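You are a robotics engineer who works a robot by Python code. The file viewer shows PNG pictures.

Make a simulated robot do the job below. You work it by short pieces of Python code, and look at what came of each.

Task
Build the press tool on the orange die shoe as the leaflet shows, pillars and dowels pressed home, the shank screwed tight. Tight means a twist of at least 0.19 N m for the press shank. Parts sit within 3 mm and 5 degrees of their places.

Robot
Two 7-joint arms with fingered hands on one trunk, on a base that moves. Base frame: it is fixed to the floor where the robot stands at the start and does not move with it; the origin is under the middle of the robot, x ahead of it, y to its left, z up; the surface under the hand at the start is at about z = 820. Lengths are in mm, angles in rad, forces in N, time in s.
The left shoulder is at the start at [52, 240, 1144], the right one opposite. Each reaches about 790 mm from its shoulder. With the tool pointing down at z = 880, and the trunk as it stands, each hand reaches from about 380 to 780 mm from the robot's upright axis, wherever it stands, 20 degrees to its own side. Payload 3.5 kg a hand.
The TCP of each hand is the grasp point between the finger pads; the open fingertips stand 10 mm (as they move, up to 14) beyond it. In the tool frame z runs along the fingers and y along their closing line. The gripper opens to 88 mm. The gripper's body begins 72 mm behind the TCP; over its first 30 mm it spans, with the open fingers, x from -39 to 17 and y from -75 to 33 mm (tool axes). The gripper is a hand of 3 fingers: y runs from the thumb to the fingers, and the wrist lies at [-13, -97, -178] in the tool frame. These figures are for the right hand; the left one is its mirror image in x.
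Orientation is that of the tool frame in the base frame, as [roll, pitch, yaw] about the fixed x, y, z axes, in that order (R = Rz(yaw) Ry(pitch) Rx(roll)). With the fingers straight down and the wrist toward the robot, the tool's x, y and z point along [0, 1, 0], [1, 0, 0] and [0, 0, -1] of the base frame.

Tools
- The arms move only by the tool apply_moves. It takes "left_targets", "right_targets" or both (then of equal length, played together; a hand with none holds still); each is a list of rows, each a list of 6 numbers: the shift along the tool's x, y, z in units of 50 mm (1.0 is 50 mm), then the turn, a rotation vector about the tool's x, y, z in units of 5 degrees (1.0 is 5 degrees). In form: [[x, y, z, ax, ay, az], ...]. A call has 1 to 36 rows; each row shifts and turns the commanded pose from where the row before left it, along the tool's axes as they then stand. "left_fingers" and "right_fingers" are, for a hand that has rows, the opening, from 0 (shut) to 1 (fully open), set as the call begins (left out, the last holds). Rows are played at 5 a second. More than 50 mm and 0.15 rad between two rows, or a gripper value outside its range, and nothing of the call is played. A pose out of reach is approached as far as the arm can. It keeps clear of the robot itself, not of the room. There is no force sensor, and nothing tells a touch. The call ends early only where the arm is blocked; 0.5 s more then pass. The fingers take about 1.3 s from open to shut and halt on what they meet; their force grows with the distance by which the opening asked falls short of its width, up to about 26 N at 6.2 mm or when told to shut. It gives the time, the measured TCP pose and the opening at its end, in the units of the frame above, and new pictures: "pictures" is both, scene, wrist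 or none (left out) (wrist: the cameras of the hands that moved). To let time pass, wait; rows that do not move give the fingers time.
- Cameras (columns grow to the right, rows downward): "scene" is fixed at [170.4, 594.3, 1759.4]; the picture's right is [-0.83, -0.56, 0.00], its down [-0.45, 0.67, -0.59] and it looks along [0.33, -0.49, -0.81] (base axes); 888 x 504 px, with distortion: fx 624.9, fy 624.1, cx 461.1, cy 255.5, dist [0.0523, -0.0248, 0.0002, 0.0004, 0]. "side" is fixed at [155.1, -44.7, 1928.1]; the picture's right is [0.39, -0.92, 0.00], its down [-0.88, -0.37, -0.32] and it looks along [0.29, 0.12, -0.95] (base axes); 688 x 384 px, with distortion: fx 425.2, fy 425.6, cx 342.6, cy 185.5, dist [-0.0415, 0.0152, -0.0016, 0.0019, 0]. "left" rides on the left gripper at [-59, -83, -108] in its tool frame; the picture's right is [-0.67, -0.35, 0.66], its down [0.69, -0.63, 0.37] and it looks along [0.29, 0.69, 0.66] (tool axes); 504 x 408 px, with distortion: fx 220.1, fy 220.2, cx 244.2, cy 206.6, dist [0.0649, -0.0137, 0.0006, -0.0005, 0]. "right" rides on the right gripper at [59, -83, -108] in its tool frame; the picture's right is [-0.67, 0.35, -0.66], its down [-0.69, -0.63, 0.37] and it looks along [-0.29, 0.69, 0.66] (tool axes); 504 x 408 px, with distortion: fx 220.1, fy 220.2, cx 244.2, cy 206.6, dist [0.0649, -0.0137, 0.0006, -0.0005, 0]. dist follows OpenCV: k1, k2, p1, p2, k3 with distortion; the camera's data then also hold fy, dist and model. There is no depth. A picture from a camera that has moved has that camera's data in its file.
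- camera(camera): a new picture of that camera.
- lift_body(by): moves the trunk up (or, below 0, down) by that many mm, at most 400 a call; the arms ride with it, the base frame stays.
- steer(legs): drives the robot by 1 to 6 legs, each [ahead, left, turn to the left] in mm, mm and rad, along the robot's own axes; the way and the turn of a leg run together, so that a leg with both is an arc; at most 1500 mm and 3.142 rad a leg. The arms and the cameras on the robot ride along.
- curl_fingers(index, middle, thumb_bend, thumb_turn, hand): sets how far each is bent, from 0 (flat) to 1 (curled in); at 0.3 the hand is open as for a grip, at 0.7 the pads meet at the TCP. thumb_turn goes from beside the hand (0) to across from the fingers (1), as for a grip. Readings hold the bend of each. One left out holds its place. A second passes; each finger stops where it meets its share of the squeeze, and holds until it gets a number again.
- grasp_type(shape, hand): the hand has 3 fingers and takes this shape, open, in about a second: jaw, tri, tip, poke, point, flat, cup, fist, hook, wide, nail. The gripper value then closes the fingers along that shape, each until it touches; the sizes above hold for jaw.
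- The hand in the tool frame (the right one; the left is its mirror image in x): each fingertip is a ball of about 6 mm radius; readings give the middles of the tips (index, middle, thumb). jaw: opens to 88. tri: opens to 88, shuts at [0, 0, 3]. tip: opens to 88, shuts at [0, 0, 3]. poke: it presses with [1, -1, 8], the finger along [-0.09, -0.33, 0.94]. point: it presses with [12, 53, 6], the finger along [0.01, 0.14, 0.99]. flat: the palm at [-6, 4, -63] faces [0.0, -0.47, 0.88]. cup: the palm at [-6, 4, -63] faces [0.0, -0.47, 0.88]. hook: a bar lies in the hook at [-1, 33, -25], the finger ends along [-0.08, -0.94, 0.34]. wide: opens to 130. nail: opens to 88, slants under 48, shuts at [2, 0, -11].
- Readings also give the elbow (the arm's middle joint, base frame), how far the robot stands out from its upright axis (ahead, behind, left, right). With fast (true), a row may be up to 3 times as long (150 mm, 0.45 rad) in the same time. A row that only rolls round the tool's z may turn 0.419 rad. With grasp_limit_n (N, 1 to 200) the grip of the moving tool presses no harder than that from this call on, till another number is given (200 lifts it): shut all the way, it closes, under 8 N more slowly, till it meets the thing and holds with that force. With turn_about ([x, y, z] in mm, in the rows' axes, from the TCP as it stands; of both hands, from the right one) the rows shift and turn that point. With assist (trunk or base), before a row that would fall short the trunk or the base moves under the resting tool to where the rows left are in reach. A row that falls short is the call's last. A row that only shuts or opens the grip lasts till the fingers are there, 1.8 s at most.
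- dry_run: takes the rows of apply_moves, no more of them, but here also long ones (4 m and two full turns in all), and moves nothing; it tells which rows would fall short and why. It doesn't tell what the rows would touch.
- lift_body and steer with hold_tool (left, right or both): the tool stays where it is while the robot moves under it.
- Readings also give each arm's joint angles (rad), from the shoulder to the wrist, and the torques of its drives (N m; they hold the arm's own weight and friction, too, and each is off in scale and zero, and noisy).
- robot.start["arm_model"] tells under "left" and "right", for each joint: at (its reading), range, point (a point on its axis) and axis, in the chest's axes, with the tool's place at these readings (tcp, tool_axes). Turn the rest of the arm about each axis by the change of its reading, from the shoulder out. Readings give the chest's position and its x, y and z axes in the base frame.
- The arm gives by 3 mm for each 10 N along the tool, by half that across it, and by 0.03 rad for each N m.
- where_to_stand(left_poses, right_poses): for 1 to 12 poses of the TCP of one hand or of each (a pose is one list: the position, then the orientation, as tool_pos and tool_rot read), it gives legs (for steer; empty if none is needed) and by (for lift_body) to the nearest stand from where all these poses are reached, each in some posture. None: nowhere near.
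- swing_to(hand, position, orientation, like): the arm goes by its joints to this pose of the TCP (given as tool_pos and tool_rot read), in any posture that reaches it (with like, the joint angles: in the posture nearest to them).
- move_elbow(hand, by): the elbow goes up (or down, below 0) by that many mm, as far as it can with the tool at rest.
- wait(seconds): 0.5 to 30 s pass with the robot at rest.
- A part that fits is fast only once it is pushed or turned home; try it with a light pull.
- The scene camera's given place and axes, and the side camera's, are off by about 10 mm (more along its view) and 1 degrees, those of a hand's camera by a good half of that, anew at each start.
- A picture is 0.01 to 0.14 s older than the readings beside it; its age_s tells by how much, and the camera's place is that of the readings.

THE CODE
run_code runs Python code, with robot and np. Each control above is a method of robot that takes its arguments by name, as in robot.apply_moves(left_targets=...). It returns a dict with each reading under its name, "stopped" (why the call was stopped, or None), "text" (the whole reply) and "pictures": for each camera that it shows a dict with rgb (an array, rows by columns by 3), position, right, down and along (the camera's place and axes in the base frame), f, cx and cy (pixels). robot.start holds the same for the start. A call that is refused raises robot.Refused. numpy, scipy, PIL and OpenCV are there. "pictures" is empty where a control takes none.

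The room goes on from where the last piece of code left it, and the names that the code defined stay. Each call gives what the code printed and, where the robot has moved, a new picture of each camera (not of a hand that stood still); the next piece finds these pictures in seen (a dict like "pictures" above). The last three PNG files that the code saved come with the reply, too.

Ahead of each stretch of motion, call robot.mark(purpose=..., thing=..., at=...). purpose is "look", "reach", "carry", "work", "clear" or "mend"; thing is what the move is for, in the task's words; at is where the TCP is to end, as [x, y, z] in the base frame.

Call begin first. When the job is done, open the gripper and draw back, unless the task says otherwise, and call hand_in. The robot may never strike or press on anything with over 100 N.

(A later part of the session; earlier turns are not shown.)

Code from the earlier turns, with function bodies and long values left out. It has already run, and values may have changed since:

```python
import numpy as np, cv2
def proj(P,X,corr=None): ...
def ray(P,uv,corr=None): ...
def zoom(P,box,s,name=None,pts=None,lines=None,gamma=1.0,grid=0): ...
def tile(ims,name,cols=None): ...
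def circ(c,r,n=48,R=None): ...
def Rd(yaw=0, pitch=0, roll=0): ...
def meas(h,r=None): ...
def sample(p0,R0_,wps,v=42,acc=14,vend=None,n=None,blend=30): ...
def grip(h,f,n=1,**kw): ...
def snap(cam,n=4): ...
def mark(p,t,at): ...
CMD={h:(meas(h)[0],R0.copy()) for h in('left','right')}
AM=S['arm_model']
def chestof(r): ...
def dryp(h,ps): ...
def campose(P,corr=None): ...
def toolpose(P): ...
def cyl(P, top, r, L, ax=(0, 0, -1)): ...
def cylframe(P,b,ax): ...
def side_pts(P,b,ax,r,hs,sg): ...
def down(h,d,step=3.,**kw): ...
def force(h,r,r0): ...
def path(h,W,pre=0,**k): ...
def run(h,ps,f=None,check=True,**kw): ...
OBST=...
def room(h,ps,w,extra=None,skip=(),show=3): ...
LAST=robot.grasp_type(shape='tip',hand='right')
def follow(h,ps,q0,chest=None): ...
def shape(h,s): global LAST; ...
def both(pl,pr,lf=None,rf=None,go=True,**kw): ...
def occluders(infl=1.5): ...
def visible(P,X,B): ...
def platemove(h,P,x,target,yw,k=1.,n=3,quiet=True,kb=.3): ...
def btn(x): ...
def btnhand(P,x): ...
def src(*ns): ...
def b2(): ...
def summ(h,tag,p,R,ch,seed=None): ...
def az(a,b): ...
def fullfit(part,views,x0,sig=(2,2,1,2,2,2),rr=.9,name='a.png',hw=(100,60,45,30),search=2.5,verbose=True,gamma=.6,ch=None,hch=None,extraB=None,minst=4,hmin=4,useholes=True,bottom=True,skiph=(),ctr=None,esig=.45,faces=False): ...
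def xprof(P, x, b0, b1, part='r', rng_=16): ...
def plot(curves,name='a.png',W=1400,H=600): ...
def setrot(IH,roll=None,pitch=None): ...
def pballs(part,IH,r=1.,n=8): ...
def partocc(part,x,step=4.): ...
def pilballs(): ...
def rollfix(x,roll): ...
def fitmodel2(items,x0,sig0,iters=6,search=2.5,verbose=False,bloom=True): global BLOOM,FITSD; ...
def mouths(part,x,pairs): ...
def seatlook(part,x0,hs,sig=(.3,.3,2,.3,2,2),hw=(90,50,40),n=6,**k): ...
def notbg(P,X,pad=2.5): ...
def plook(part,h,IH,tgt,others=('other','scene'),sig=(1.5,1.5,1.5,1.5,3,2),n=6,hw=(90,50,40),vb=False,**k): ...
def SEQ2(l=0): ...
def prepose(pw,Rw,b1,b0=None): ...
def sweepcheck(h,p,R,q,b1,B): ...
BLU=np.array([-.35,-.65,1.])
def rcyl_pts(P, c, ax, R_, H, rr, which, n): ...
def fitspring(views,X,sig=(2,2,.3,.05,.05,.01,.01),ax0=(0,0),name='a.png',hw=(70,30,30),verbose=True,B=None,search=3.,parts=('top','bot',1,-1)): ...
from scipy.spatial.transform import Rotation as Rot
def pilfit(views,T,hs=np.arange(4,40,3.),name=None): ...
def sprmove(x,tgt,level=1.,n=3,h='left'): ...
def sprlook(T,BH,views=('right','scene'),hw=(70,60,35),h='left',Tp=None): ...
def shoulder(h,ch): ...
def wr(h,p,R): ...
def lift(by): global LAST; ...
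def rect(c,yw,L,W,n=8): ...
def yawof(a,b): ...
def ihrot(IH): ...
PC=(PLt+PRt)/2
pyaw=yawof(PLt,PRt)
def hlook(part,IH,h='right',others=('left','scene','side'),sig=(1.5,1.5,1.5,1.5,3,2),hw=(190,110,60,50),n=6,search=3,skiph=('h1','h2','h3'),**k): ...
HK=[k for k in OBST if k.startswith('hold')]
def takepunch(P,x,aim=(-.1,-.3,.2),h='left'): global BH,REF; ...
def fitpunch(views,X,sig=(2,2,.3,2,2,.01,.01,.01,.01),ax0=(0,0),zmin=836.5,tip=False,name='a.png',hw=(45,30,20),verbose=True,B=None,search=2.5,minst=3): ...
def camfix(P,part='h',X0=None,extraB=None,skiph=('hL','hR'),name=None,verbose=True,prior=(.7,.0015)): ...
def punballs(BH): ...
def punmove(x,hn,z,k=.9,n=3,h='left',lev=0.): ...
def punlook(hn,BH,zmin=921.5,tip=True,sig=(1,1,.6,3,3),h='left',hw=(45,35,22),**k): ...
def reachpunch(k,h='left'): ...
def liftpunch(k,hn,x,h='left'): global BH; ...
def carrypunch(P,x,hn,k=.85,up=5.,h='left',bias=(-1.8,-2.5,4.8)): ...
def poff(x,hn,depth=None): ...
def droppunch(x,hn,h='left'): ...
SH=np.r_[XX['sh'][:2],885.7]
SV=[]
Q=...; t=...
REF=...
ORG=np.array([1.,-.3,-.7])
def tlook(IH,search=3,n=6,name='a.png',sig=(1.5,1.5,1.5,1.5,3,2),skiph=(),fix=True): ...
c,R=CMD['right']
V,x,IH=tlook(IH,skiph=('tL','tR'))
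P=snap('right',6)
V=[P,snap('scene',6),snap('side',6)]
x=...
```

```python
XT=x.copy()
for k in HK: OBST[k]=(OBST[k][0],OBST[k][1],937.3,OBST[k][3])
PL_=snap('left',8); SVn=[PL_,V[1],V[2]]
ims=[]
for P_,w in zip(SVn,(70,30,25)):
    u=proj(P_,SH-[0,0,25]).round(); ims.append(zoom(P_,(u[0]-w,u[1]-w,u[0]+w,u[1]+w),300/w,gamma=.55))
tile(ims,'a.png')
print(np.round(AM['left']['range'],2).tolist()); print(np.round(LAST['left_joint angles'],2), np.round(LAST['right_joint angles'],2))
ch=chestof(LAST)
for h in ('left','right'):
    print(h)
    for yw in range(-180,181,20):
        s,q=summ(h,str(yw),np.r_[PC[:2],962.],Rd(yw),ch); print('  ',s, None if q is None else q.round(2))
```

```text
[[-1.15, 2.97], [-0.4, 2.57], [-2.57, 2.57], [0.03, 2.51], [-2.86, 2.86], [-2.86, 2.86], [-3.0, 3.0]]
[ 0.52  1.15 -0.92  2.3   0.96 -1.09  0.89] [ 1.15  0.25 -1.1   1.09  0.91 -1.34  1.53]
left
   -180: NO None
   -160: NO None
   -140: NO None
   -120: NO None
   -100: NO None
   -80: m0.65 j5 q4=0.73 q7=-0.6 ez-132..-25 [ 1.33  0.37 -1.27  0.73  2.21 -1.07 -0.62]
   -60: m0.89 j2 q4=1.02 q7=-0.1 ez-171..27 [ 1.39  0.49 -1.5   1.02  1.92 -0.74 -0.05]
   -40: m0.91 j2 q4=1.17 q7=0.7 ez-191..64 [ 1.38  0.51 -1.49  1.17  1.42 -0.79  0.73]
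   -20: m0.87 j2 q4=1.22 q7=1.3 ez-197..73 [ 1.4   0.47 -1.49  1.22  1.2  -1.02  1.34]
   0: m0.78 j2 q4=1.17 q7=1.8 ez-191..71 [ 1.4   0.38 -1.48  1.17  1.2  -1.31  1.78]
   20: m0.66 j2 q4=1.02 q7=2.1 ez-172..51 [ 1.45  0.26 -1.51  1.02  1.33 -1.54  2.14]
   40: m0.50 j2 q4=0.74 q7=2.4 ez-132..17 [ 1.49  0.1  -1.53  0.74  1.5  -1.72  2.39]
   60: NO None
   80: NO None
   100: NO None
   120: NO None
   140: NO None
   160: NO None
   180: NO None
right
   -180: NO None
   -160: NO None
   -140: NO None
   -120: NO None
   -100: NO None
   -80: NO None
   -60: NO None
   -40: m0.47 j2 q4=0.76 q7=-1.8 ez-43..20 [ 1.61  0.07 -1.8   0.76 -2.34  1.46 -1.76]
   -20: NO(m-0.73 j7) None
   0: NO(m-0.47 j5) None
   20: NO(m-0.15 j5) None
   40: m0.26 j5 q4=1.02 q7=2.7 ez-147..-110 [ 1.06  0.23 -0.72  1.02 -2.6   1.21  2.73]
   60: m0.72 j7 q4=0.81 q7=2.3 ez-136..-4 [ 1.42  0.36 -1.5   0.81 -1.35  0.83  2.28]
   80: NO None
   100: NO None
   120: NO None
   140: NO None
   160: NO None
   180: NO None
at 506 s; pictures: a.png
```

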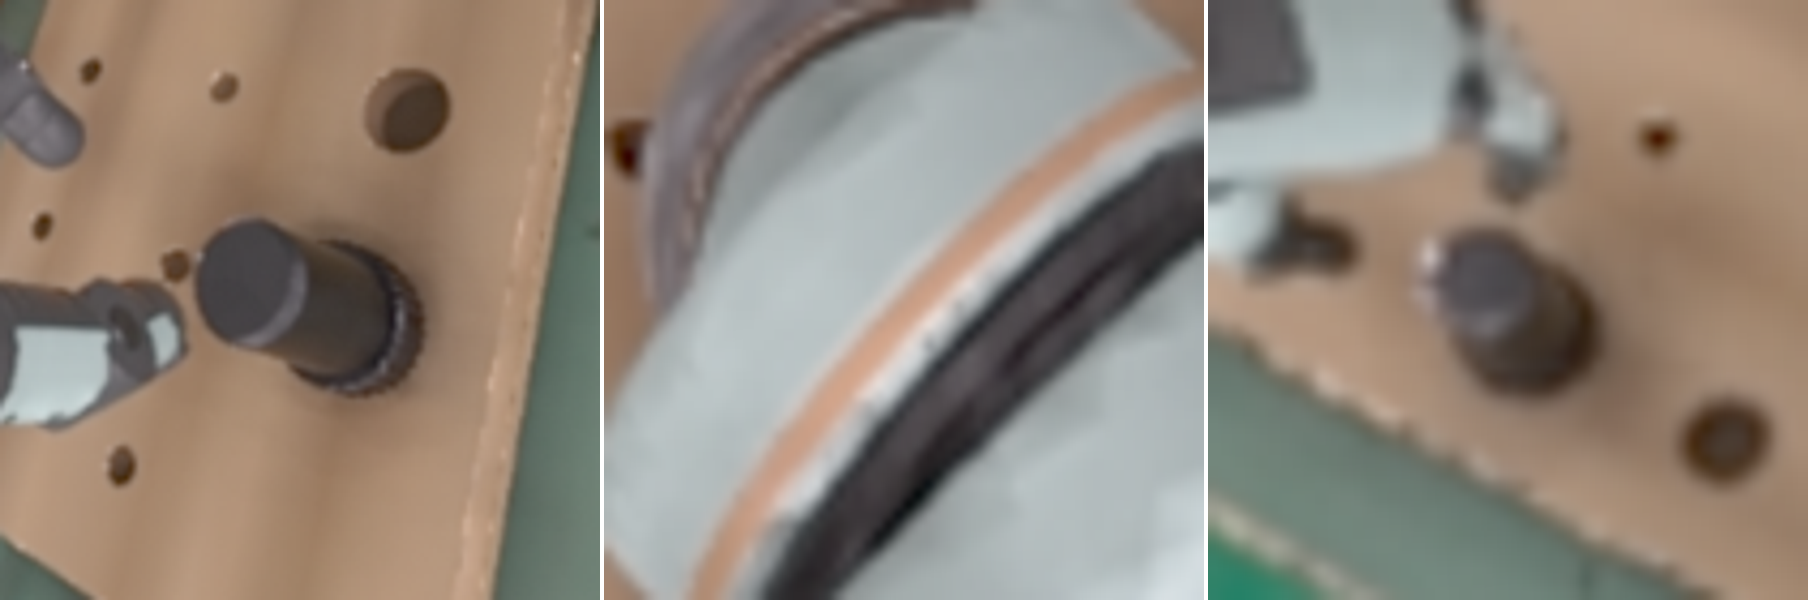

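```python
SHK=dict(R=12.5,H=40.,Rc=16.,Hc=10.,cf=1.2,r=5.5,Ls=10.)
RED=np.array([1.,0,0]) if np.ndim(BLU)==1 else None
print(BLU,ORG); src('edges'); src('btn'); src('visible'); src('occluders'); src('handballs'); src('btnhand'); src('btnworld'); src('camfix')
print([ (p['name'],campose(p)[0].round()) for p in SV])
```

```text
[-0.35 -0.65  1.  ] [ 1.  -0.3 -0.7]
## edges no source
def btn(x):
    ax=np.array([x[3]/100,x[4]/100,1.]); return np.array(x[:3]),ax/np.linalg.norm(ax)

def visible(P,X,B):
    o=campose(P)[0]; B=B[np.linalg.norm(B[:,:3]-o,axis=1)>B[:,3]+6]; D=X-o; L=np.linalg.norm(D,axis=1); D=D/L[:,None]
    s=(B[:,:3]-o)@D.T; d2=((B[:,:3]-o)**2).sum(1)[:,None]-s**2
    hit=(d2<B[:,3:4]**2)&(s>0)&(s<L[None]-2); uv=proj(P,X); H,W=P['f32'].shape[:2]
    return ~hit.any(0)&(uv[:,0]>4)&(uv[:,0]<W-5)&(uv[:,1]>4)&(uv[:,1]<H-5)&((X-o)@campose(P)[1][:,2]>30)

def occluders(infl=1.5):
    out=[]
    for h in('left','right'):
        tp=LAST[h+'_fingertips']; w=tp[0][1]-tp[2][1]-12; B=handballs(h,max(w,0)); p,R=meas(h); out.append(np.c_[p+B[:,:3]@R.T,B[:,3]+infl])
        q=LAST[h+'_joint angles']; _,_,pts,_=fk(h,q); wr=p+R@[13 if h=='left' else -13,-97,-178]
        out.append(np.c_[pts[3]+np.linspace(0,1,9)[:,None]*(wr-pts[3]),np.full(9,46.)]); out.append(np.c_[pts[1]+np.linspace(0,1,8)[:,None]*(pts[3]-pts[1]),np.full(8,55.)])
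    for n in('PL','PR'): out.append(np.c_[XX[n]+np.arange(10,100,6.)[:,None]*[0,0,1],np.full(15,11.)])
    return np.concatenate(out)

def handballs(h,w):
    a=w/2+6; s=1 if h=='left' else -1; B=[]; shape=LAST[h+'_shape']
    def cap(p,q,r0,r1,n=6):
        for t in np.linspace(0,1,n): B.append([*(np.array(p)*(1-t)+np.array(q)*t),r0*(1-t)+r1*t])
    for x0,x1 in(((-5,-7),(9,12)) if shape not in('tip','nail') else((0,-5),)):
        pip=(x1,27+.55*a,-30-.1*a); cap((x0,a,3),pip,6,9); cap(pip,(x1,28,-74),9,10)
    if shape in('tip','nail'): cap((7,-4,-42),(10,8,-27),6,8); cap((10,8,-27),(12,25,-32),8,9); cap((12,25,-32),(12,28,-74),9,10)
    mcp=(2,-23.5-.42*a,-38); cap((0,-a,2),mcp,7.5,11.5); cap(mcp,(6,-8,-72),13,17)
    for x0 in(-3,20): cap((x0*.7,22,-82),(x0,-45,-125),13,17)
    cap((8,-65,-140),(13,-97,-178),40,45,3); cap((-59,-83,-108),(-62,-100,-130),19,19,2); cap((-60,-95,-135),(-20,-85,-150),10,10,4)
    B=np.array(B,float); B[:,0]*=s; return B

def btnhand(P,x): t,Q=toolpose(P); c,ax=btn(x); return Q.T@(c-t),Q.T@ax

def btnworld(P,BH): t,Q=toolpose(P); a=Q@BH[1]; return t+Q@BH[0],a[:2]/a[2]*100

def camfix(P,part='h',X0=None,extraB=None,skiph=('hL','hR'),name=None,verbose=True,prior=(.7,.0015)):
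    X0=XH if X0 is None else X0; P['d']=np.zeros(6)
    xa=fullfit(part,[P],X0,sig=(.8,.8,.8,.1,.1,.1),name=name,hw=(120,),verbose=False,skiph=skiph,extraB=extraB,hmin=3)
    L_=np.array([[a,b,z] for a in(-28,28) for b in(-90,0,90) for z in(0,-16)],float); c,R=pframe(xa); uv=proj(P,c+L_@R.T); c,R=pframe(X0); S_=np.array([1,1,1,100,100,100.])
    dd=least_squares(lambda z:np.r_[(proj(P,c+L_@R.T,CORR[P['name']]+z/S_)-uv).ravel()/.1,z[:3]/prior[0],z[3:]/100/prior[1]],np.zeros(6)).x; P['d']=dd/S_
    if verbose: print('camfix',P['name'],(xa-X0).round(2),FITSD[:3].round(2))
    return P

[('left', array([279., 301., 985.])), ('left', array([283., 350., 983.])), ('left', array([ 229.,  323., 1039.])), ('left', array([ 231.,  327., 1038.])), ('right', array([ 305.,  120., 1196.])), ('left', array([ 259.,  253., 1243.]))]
at 506 s; pictures: none, as the robot has not moved
```

```python
RED=np.array([.8,.3,0])
def fitshank(views,X,sig=(2,2,.5,.05,.05,.01,.01,.01,.01),ax0=(0,0),name='a.png',hw=(60,40,30,30,30,30),verbose=True,B=None,search=2.5,minst=4,stud=False,zmin=0,ch=None,occ=True):
    # x: top centre, tilt, R, H (top to collar top), Rc, Hc
    ch=RED if ch is None else ch
    B=occluders(1.) if B is None else B; it=[]; x0=np.r_[X,ax0,SHK['R'],SHK['H'],SHK['Rc'],SHK['Hc']]
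    for P in views:
        c,ax=btn(x0[:5]); _,d,e,D=cylframe(P,c,ax); el=np.arctan2((campose(P)[0]-c)@ax+40,D); te=max(0,np.tan(el)); n=20 if P['name'] in('left','right') else 10
        hid=min(SHK['H']-6,SHK['H']-1-te*np.sqrt(SHK['Rc']**2-SHK['R']**2)-1)
        def col(x): c,ax=btn(x[:5]); return c-ax*x[6],ax
        fs=[(lambda P,x,n=n:rcyl_pts(P,*btn(x[:5]),x[5],x[6],2.,'top',n),None),(lambda P,x,n=n:rcyl_pts(P,*col(x),x[7],x[8],.5,'bot',n),'rim')]
        fs+=[(lambda P,x,sg=sg,hid=hid,n=n:side_pts(P,*btn(x[:5]),x[5],-np.linspace(3,hid,n),sg),None) for sg in(1,-1)]
        fs+=[(lambda P,x,sg=sg:side_pts(P,*col(x),x[7],-np.linspace(1,SHK['Hc']-1,5),sg),None) for sg in(1,-1)]
        fs+=[(lambda P,x:rcyl_pts(P,*col(x),x[7],x[8],.5,'top',40),'far')]
        if stud:
            h0=SHK['Hc']+te*np.sqrt(SHK['Rc']**2-SHK['r']**2)+1
            if h0<SHK['Hc']+SHK['Ls']-2: fs+=[(lambda P,x,sg=sg,h0=h0:side_pts(P,*col(x),SHK['r'],-np.linspace(h0,SHK['Hc']+SHK['Ls']-1.5,5),sg),None) for sg in(1,-1)]
        for f_,kind in fs:
            o_=f_(P,x0); uv=o_[0]; o=campose(P)[0]
            if len(o_)>2: X3=o_[2]
            else: rays=np.array([ray(P,u)[1] for u in uv]); X3=o+rays*(((c-o)@d)/(rays@d))[:,None]
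            v=visible(P,X3,B if occ else B[:1]*0+[0,0,0,1])&(X3[:,2]>zmin)
            if kind=='far': v&=np.abs((X3-c)@e)>SHK['R']*1.08+1
            if kind=='rim' and stud: v&=np.abs((X3-c)@e)>SHK['r']+1.5
            if v.sum()>1: it.append((P,lambda P,x,f_=f_,v=v:tuple(a[v] for a in f_(P,x)[:2]),dict(search=search,sig=.4,ch=ch,pol=1,minst=minst)))
    x,E=fitmodel2(it,x0,sig); c,ax=btn(x[:5])
    if verbose: print('shank',x.round(2),'sd',FITSD.round(2),[(P['name'][:2],sum(len(e) for p,e in E if p is P)) for P in views],BLOOM.round(2))
    if name:
        ims=[]
        for P,w in zip(views,hw):
            u=proj(P,c-ax*30).round(); e=[e for p,e in E if p is P and len(e)]
            ims.append(zoom(P,(u[0]-w,u[1]-w,u[0]+w,u[1]+w),min(450,900//len(views))/w,lines=cyl(P,c,x[5],x[6],-ax)+cyl(P,c-ax*x[6],x[7],x[8],-ax)+(cyl(P,c-ax*(x[6]+x[8]),SHK['r'],SHK['Ls'],-ax)+[proj(P,circ(np.r_[PC[:2],XT[2]],5.8))] if stud else []),pts=np.concatenate(e) if e else None,gamma=.6))
        tile(ims,name)
    return x
VS=[PL_,SV[0],SV[1],SV[2],V[2]]
xs=fitshank(VS,SH,sig=(2,2,2,.05,.05,1,3,1,2),hw=(50,70,70,50,20),occ=False,search=3)
```

```text
shank [326.79 325.84 885.55  -0.02   0.06  12.04  36.17  15.7    9.74] sd [0.04 0.02 0.1  0.05 0.05 0.07 0.31 0.09 0.42] [('le', 96), ('le', 96), ('le', 95), ('le', 96), ('si', 56)] [-0.02 -0.16 -0.08 -0.08  0.04]
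at 506 s; pictures: a.png
```

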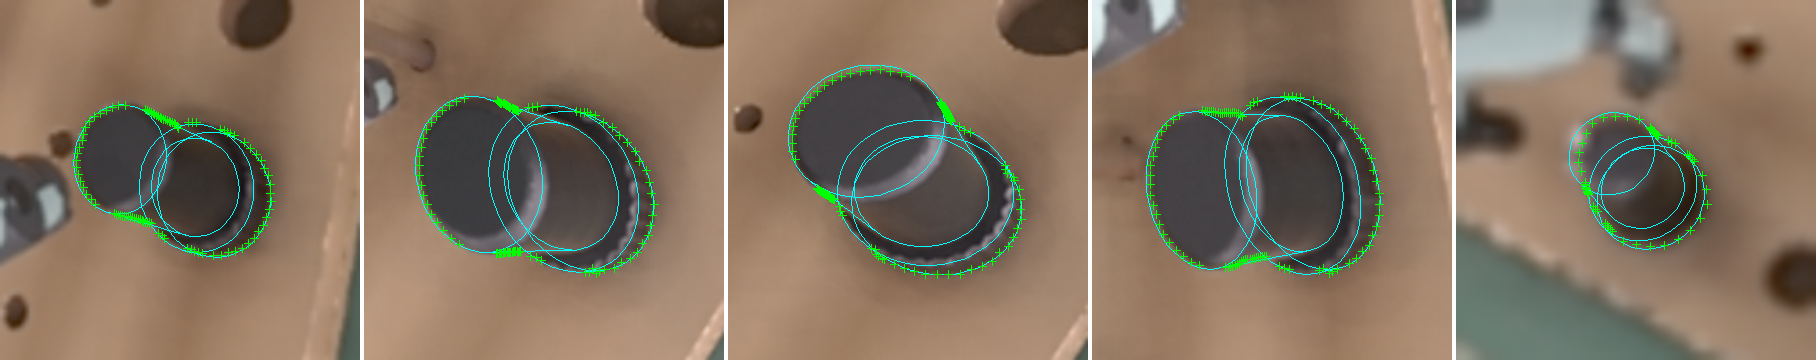

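```python
SHK.update(R=12.,H=36.2,Rc=15.8,Hc=9.9)
xs1=fitshank([PL_],xs[:3],sig=(2,2,.3,.05,.05,.01,.01,.01,.01),name=None,occ=False)
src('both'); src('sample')
print(CMD['left'][0].round(1),meas('left')[0].round(1),CMD['right'][0].round(1),meas('right')[0].round(1))
cR,RR=CMD['right']
OBS=np.array([468.,-18,945]); 
pr=path('right',[(cR+[0,0,38],RR,15),(np.array([510.,70,978]),Rd(20),40),(OBS,Rd(44))])
print(len(pr),dryp('right',pr)); room('right',pr,75,skip=HK)
q=follow('right',pr,LAST['right_joint angles'],chestof(LAST)); print(q[-1].round(2))
print(Rot.from_matrix(RR@Rd(0).T).as_rotvec(degrees=True))
```

```text
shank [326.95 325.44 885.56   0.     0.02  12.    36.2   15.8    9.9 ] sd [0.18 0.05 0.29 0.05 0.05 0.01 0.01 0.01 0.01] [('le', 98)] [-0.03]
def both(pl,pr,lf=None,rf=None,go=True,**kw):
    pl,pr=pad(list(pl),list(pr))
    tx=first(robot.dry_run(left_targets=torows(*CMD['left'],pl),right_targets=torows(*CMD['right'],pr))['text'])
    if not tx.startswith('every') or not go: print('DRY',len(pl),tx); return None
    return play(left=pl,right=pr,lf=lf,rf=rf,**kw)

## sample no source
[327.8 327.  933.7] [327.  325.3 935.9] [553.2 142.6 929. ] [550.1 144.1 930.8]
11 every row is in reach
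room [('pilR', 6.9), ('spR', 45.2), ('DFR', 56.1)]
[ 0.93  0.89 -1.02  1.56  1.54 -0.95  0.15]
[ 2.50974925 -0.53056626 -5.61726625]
at 506 s; pictures: scene, side
```

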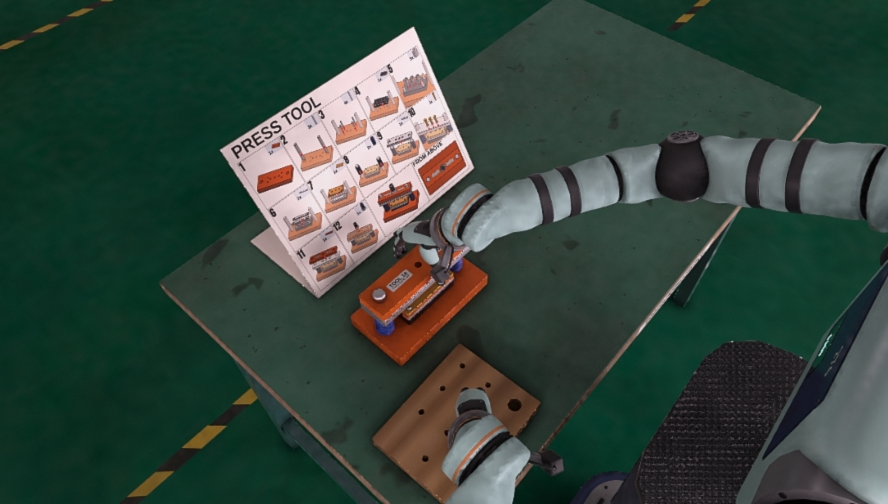

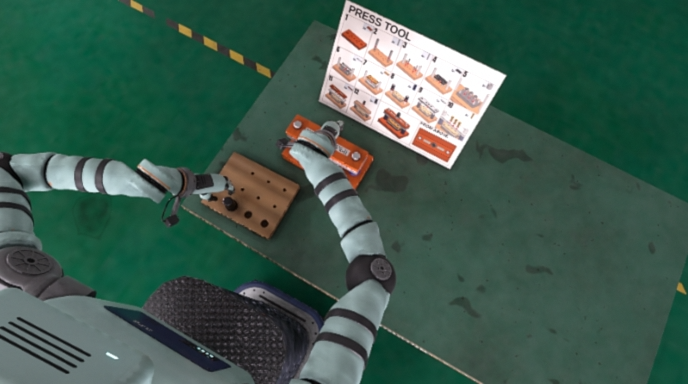

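```python
pr=path('right',[(cR+[0,0,42],RR,15),(np.array([498.,78,986]),Rd(20),40),(OBS,Rd(44))])
ok=room('right',pr,75,skip=HK)
SHc=np.r_[326.9,325.6,885.5]; RL=Rd(-45)
tg=SHc-RL@[1.2,.5,0]-[0,0,13]; bias=np.array([-.6,-1.7,3.])
pl=path('left',[(tg-bias,RL)],v=110)
print(len(pl),len(pr),tg.round(1))
if ok>12:
    mark('reach','press shank',tg)
    shape('left','jaw')
    pl=[CMD['left']]*max(0,len(pr)-len(pl)-2)+pl
    r=both(pl,pr,lf=.56,rf=None)
    print(meas('left')[0].round(1),LAST['left_fingertips'])
    PL_=snap('left',8); xs2=fitshank([PL_],SHc,sig=(2,2,.5,.05,.05,.01,.01,.01,.01),hw=(90,))
    print('in hand',btnhand(PL_,xs2[:5]))
```

```text
room [('pilR', 12.6), ('spR', 48.0), ('DFR', 56.2)]
4 11 [325.7 325.1 872.5]
None jaw 75.8 [[-4.8, 48.3, 2.0], [9.0, 43.0, 4.3], [-0.3, -49.6, 0.4]]
left t 509.8 pos [325.7 326.4 870.9] meas-cmd [-0.6 -0.4  1.4] rot err deg [-0.27 -0.1  -0.31] w 49.7 tips [[-5.0, 30.4, 3.8], [9.8, 31.2, 3.4], [-0.3, -30.5, 2.6]]
   q [0.415, 1.047, -0.976, 2.147, 0.796, -0.96, 0.803] tau [7.67, 5.49, 4.59, 2.95, 0.01, 0.32, 0.04] elb [140.6, 653.7, 1113.1] chest [-56.1, 190.9, 1263.1]
right t 509.8 pos [466.3 -13.1 943.6] meas-cmd [-1.7  4.9 -1.4] rot err deg [ 0.71  0.   -0.39] w 76.3 tips [[5.1, 43.3, 2.5], [-9.5, 44.2, 2.9], [-0.2, -43.6, 3.2]]
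   q [0.913, 0.887, -1.007, 1.578, 1.52, -0.953, 0.18] tau [13.22, 4.27, 6.16, 2.33, -0.07, 0.25, 0.09] elb [168.7, -256.8, 1161.5] chest [-56.1, 190.9, 1263.1]
[325.7 326.4 870.9] [[-5.0, 30.4, 3.8], [9.8, 31.2, 3.4], [-0.3, -30.5, 2.6]]
shank [326.5  326.46 885.51  -0.     0.    12.    36.2   15.8    9.9 ] sd [0.34 0.06 0.38 0.05 0.05 0.01 0.01 0.01 0.01] [('le', 83)] [-0.02]
in hand (array([  1.55925109,   0.50368635, -14.71924686]), array([-0.00365703,  0.00531328, -0.9999792 ]))
at 510 s; pictures: scene, right, left, side, a.png
```

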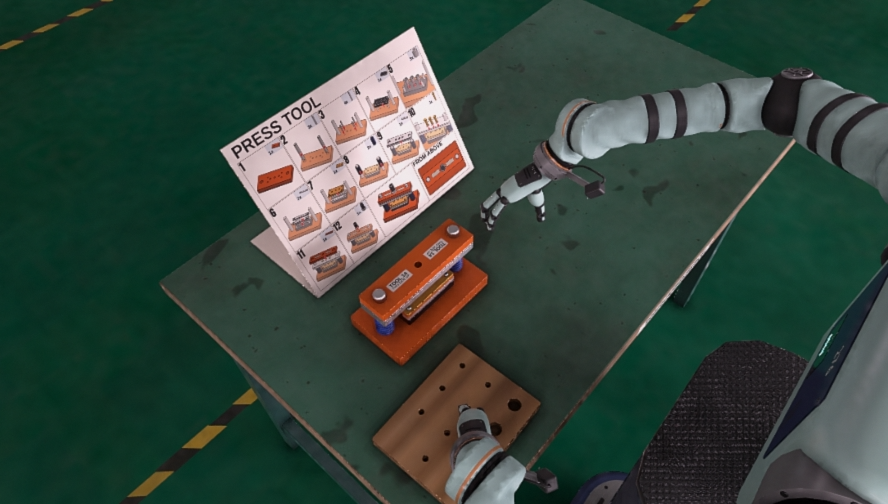

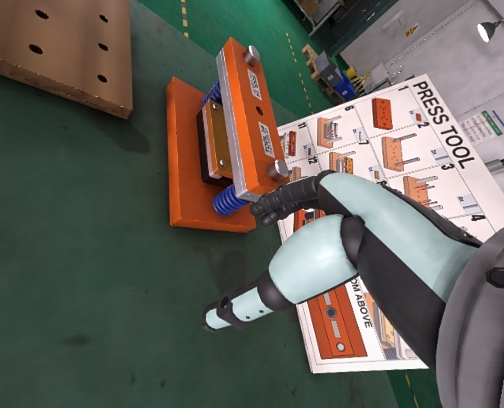

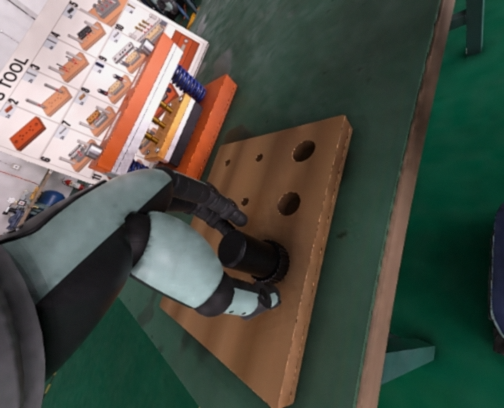

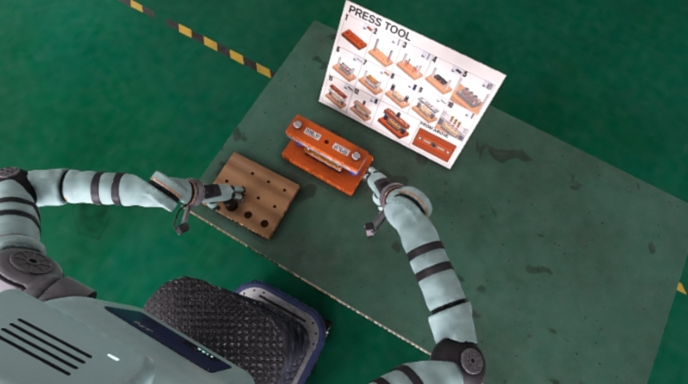

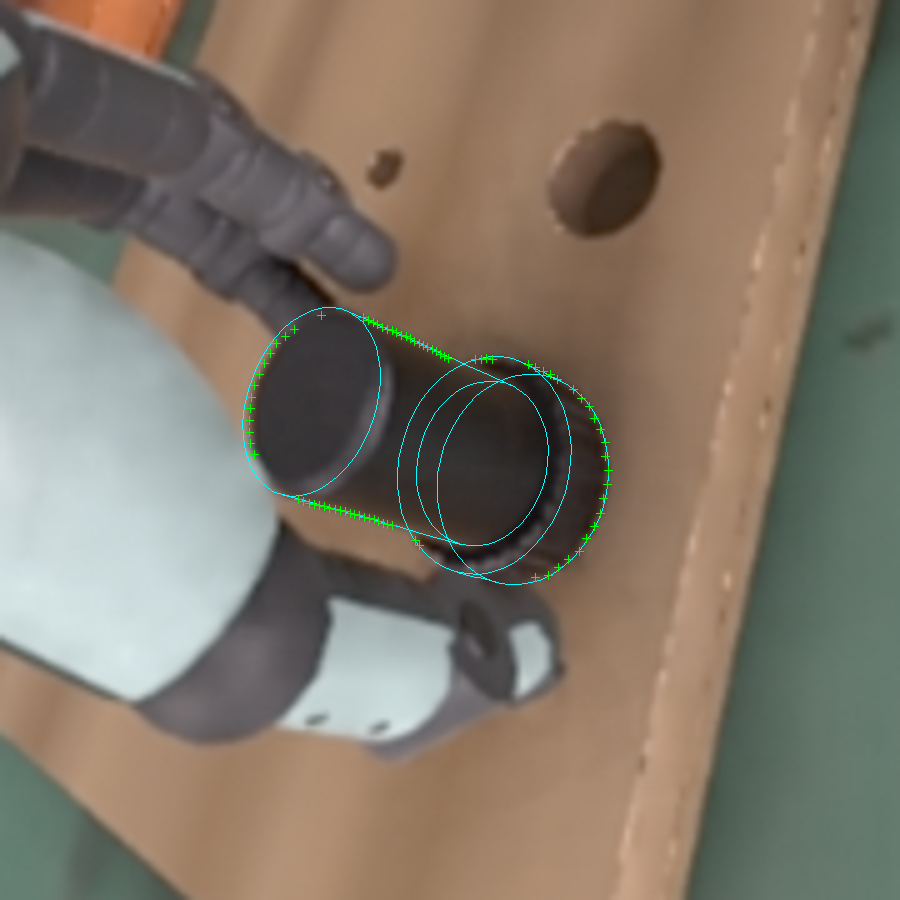

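```python
REF0=LAST
r=grip('left',0,4,grasp_limit_n=12)
PL_=snap('left',8); xs2=fitshank([PL_],xs2[:3],sig=(2,2,.5,2,2,.01,.01,.01,.01),hw=(90,))
print('in hand',btnhand(PL_,xs2[:5]),LAST['left_fingertips'],force('left',LAST,REF0))
u=proj(PL_,np.r_[PC[:2],880]).round(); PRr=snap('right',8); u2=proj(PRr,np.r_[PC[:2],880]).round()
tile([zoom(PL_,(u[0]-90,u[1]-90,u[0]+90,u[1]+90),5,gamma=.8),zoom(PRr,(u2[0]-100,u2[1]-110,u2[0]+100,u2[1]+90),4.5,gamma=.8)],'b.png')
```

```text
left t 512.1 pos [326.  326.1 870.8] meas-cmd [-0.3 -0.7  1.3] rot err deg [-0.27 -0.1  -0.31] w 16.2 tips [[-5.0, 13.0, 4.6], [10.1, 12.9, 4.2], [-0.1, -17.1, 2.1]]
   q [0.415, 1.047, -0.976, 2.147, 0.794, -0.96, 0.803] tau [6.78, 6.14, 4.25, 3.16, 0.04, 0.22, 0.0] elb [140.6, 653.7, 1113.1] chest [-55.7, 190.7, 1263.1]
shank [325.88 325.18 885.75   0.76  -5.67  12.    36.2   15.8    9.9 ] sd [0.56 0.18 0.45 1.03 0.44 0.01 0.01 0.01 0.01] [('le', 58)] [-0.07]
in hand (array([  0.21180359,   0.52195233, -15.06299088]), array([-0.03797572,  0.0512941 , -0.9979613 ])) [[-5.0, 13.0, 4.6], [10.1, 12.9, 4.2], [-0.1, -17.1, 2.1]] [ 1.4 -1.4 -0.9]
at 512 s; pictures: scene, left, side, a.png, b.png
```

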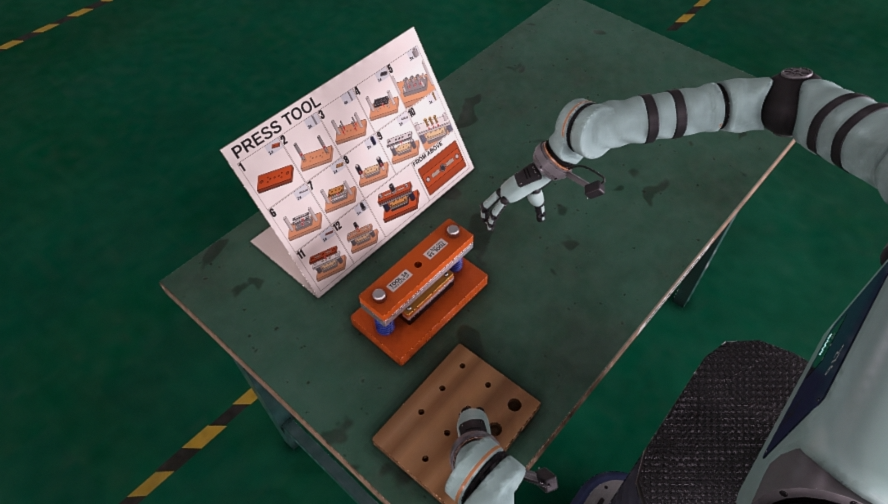

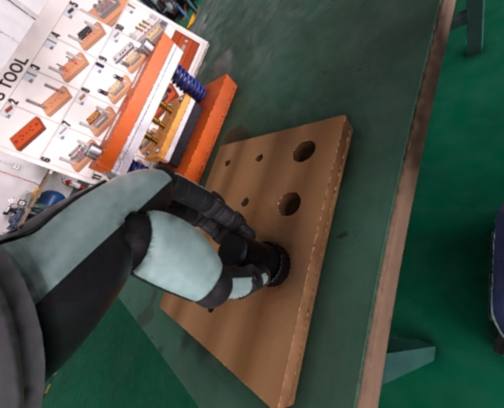

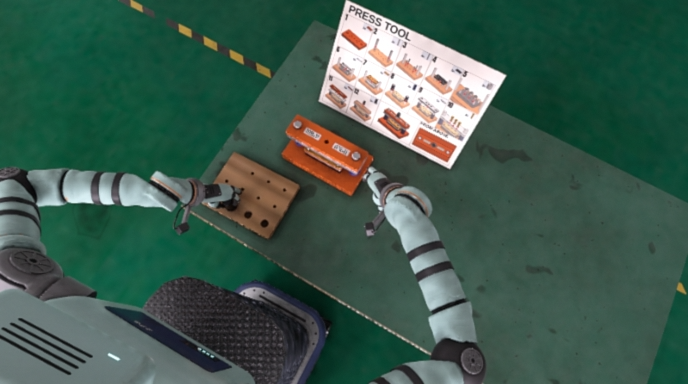

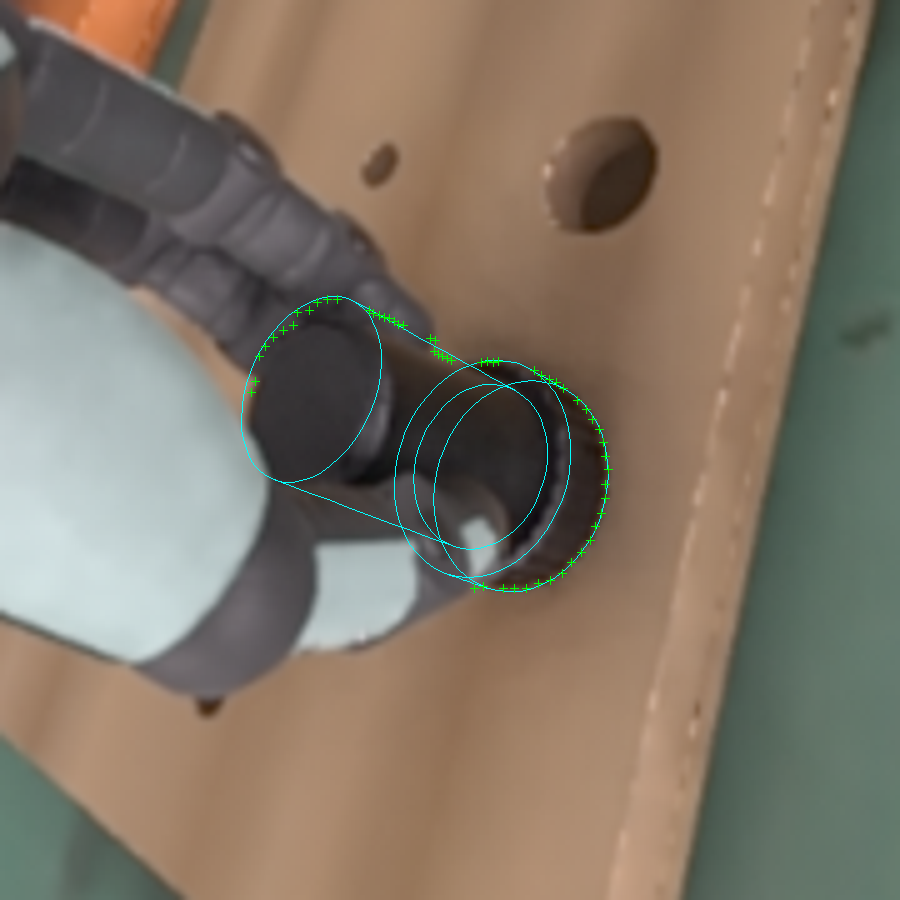

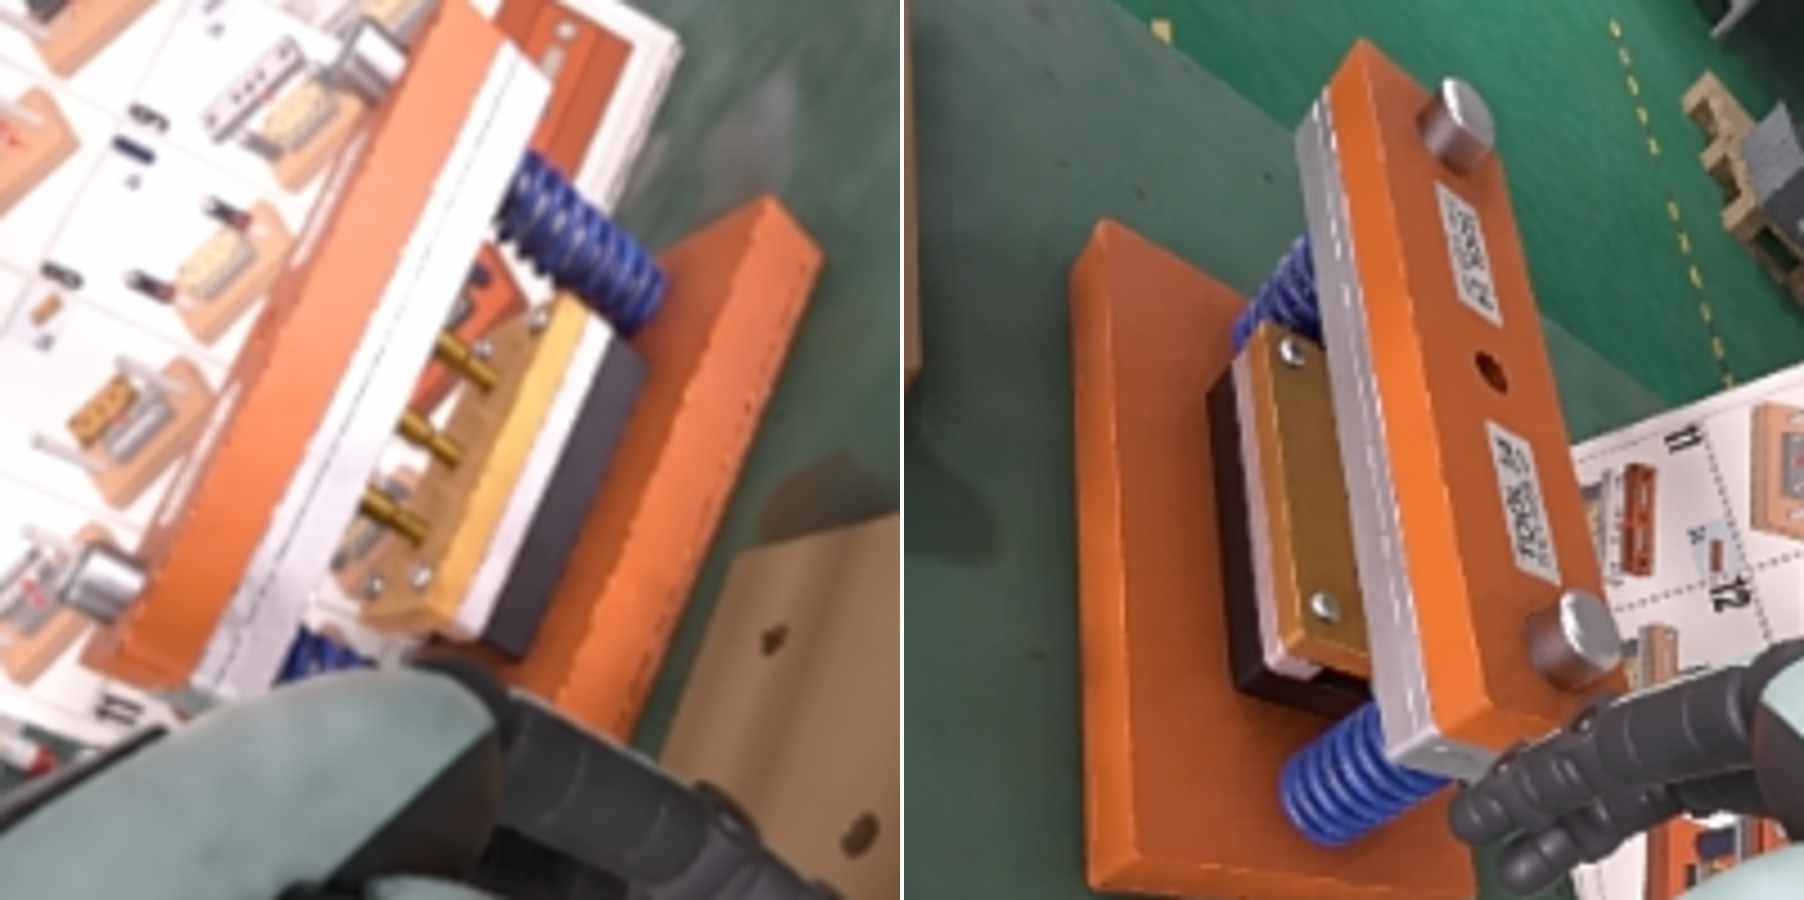

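```python
PL_=snap('left',16)
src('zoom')
u=proj(PL_,xs2[:3]-[0,0,22]).round()
def bright(P,box,s,lines=None,lo=5,hi=130,pts=None):
    Q=dict(P); Q['f32']=np.clip((P['f32']-lo)/(hi-lo),0,1)*255; Q['rgb']=Q['f32'].astype(np.uint8); return zoom(Q,box,s,lines=lines,pts=pts,gamma=.8)
tile([bright(PL_,(u[0]-50,u[1]-50,u[0]+50,u[1]+50),9),bright(PL_,(u[0]-50,u[1]-50,u[0]+50,u[1]+50),9,lines=cyl(PL_,np.r_[326.5,326.46,885.5],12,36.2,-np.array([0,0,1.]))+cyl(PL_,np.r_[326.5,326.46,885.5-36.2],15.8,9.9,-np.array([0,0,1.])))],'a.png')
```

```text
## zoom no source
at 512 s; pictures: a.png
```

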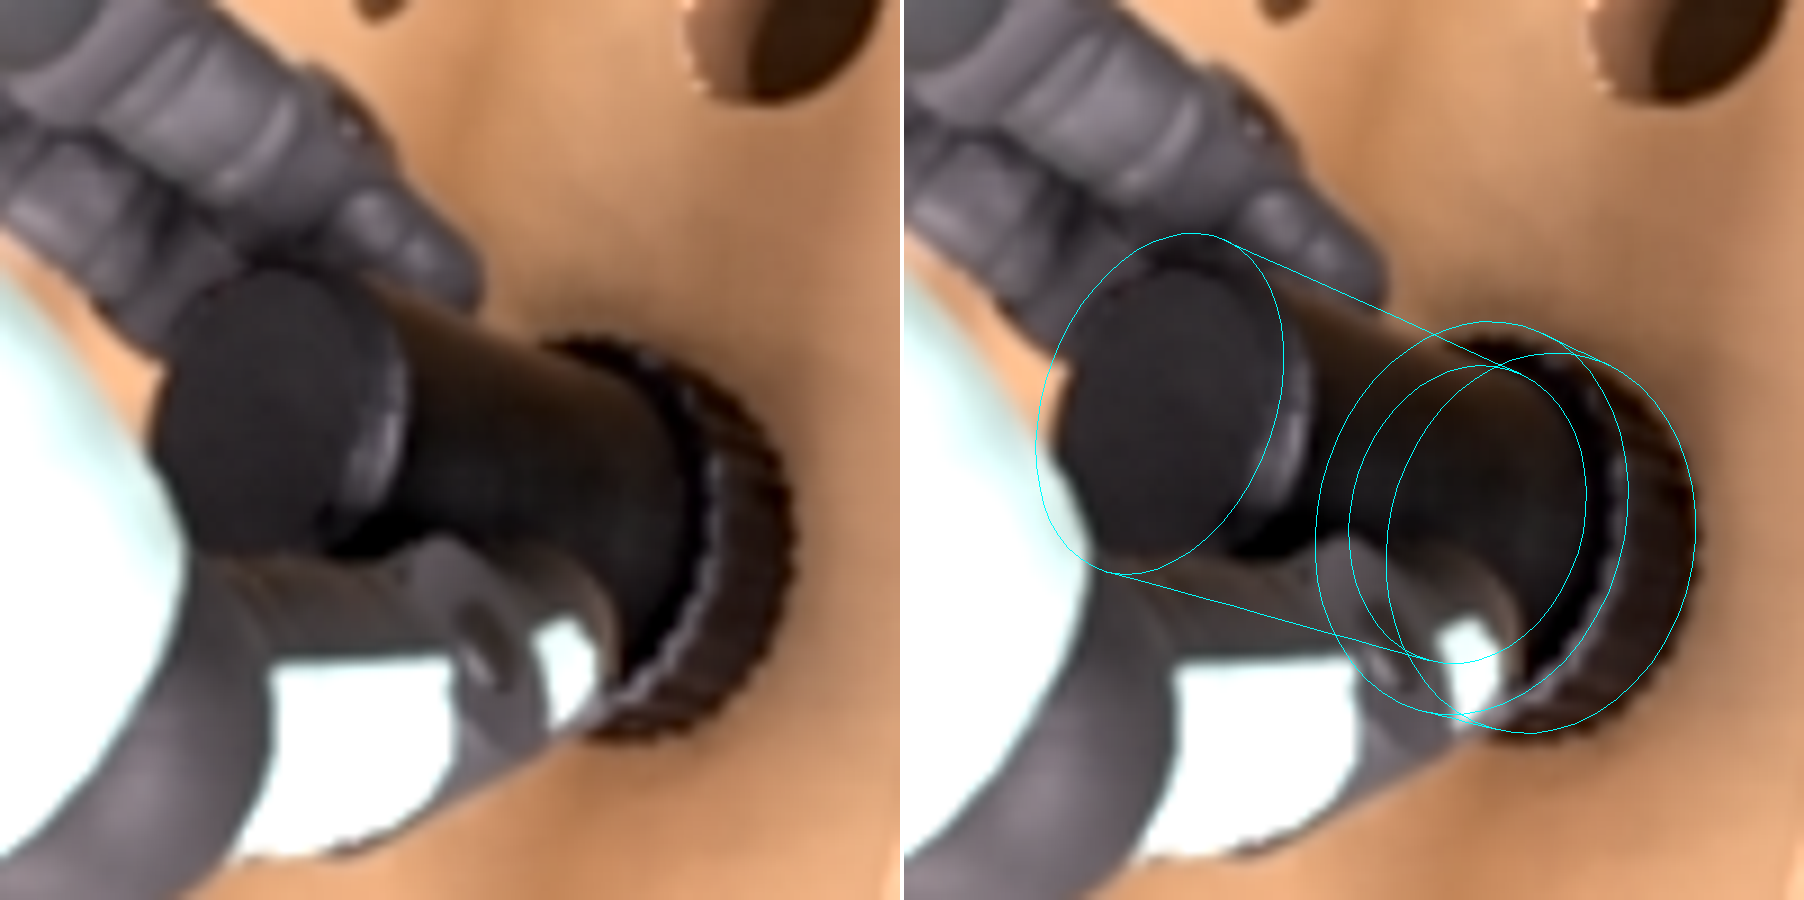

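```python
cL,RL=CMD['left']; Y0=36.
tg=np.r_[PC[:2],998.]-Rd(Y0)@[2.,-1.,0]; bias=np.array([-1.5,-2.,3.5])
pl=[(cL+[0,0,z],RL) for z in(4,12,22)]
ps=sample(pl[-1][0],RL,[(cL+[0,0,75],RL,35),(np.array([450,230,1010.]),Rd(0),60),(tg-bias,Rd(Y0))],v=190)
pl+=ps; print(len(pl)); print(np.array([p for p,_ in pl]).round())
ext=np.array([[2,-1,z,r_] for z,r_ in((-3,12),(10,12),(26,16.5),(36,6),(46,6))],float)
ok=room('left',pl,16,extra=ext,skip=[k for k in OBST if 'sh' in k.lower()]); print(list(OBST))
q=follow('left',pl,LAST['left_joint angles'],chestof(LAST)); print(q[-1].round(2)); print(dryp('left',pl))
```

```text
15
[[ 326.  327.  874.]
 [ 326.  327.  882.]
 [ 326.  327.  892.]
 [ 326.  327.  902.]
 [ 327.  326.  925.]
 [ 336.  319.  948.]
 [ 359.  301.  962.]
 [ 389.  278.  978.]
 [ 425.  249.  997.]
 [ 462.  221. 1006.]
 [ 494.  196. 1004.]
 [ 519.  176. 1000.]
 [ 538.  162.  997.]
 [ 550.  152.  995.]
 [ 555.  148.  995.]]
room [('hold4', 5.2), ('hold5', 5.2), ('hold6', 5.2)]
['pilR', 'pilL', 'sh', 'DFL', 'DNL', 'DNR', 'DFR', 'spR', 'spL', 'hold0', 'hold1', 'hold2', 'hold3', 'hold4', 'hold5', 'hold6', 'hold7', 'hold8', 'hold9', 'hold10', 'hold11']
[ 1.28  0.09 -0.93  0.87  1.06 -2.01  2.26]
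every row is in reach
at 512 s; pictures: scene, side
```

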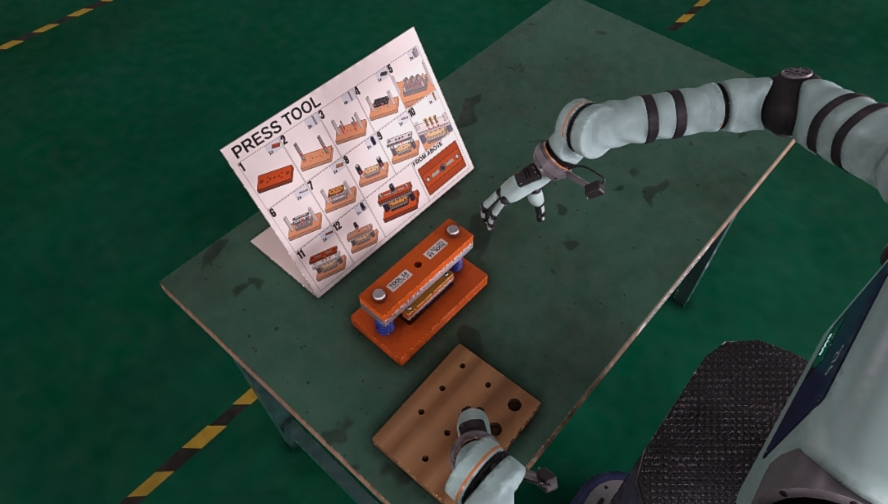

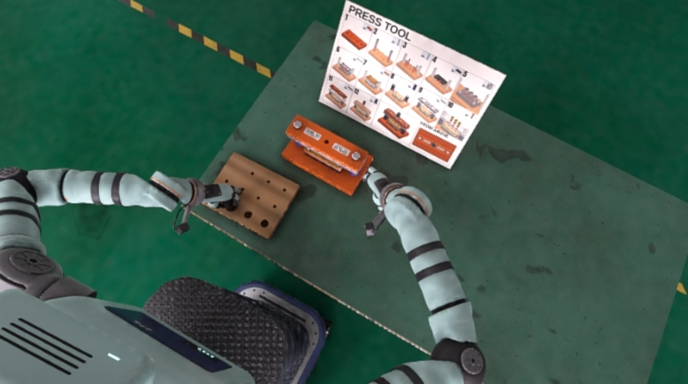

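```python
mark('carry','press shank',np.r_[PC[:2],970])
r=run('left',pl)
OBST.pop('sh')
PL_=snap('left',12); PRr=snap('right',12); V=[PL_,PRr,snap('scene',8),snap('side',8)]
t,Q=toolpose(PL_); c=t+Q@[2,-1,-14.7]; ims=[]
for P_,w in zip(V,(70,45,35,25)):
    u=proj(P_,c-[0,0,35]).round(); ims.append(zoom(P_,(u[0]-w,u[1]-w,u[0]+w,u[1]+w),225/w,gamma=.55))
tile(ims,'a.png')
```

```text
Traceback (most recent call last):
  File "code364", line 2, in <module>
    r=run('left',pl)
  File "code25", line 10, in run
    return play(**{h:ps,h[0]+'f':f},**kw)
Refused: row 8 steps farther than a row can; nothing moved
at 512 s; pictures: scene, side
```

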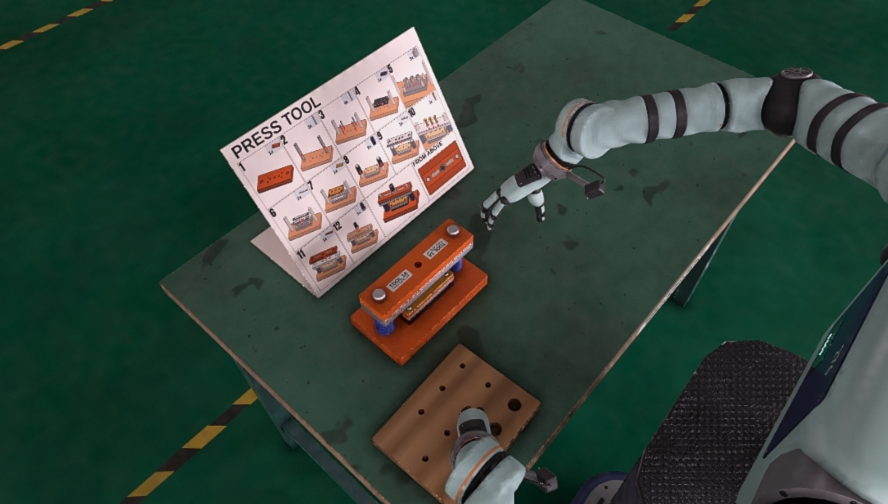

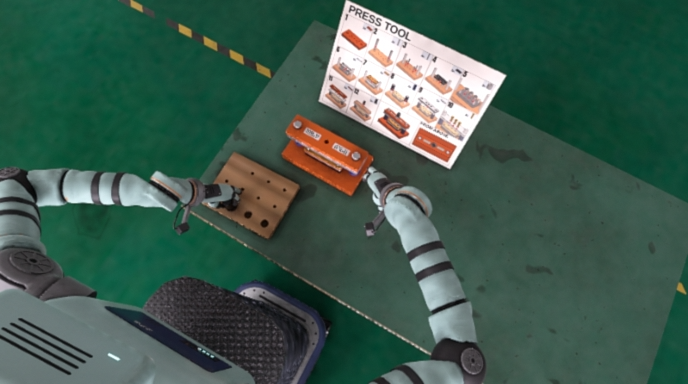

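```python
pl=[(cL+[0,0,z],RL) for z in(4,12,22)]
pl+=sample(pl[-1][0],RL,[(cL+[0,0,75],RL,35),(np.array([450,230,1010.]),Rd(0),60),(tg-bias,Rd(Y0))])
pp=[CMD['left']]+pl
print(len(pl),[(round(np.linalg.norm(a[0]-b[0])),round(Rot.from_matrix(a[1]@b[1].T).magnitude(),2)) for a,b in zip(pp[:-1],pp[1:])])
ok=room('left',pl,16,extra=ext,skip=['sh'])
if ok>3:
    r=run('left',pl)
    OBST.pop('sh')
    PL_=snap('left',12); PRr=snap('right',12); V=[PL_,PRr,snap('scene',8),snap('side',8)]
    t,Q=toolpose(PL_); c=t+Q@[2,-1,-14.7]; ims=[]
    for P_,w in zip(V,(70,45,35,25)):
        u=proj(P_,c-[0,0,35]).round(); ims.append(zoom(P_,(u[0]-w,u[1]-w,u[0]+w,u[1]+w),225/w,gamma=.55))
    tile(ims,'a.png')
```

```text
18 [(4, 0.0), (8, 0.0), (10, 0.0), (11, 0.0), (23, 0.0), (26, 0.06), (27, 0.13), (27, 0.13), (27, 0.13), (27, 0.13), (27, 0.13), (26, 0.13), (26, 0.13), (27, 0.13), (27, 0.13), (24, 0.11), (16, 0.07), (7, 0.03)]
room [('hold4', 5.2), ('hold5', 5.2), ('hold6', 5.2)]
left t 516.7 pos [553.9 143.7 999. ] meas-cmd [-1.4 -4.5  4.5] rot err deg [-0.26 -0.23 -0.52] w 16.3 tips [[-5.0, 13.4, 2.6], [10.1, 12.9, 4.2], [-0.1, -17.1, 2.1]]
   q [1.276, 0.098, -0.92, 0.916, 1.068, -2.051, 2.292] tau [16.4, 2.61, 4.38, 2.89, -0.46, -0.22, 0.06] elb [296.0, 333.8, 1174.5] chest [-54.8, 189.9, 1262.8]
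at 517 s; pictures: scene, left, side, a.png
```

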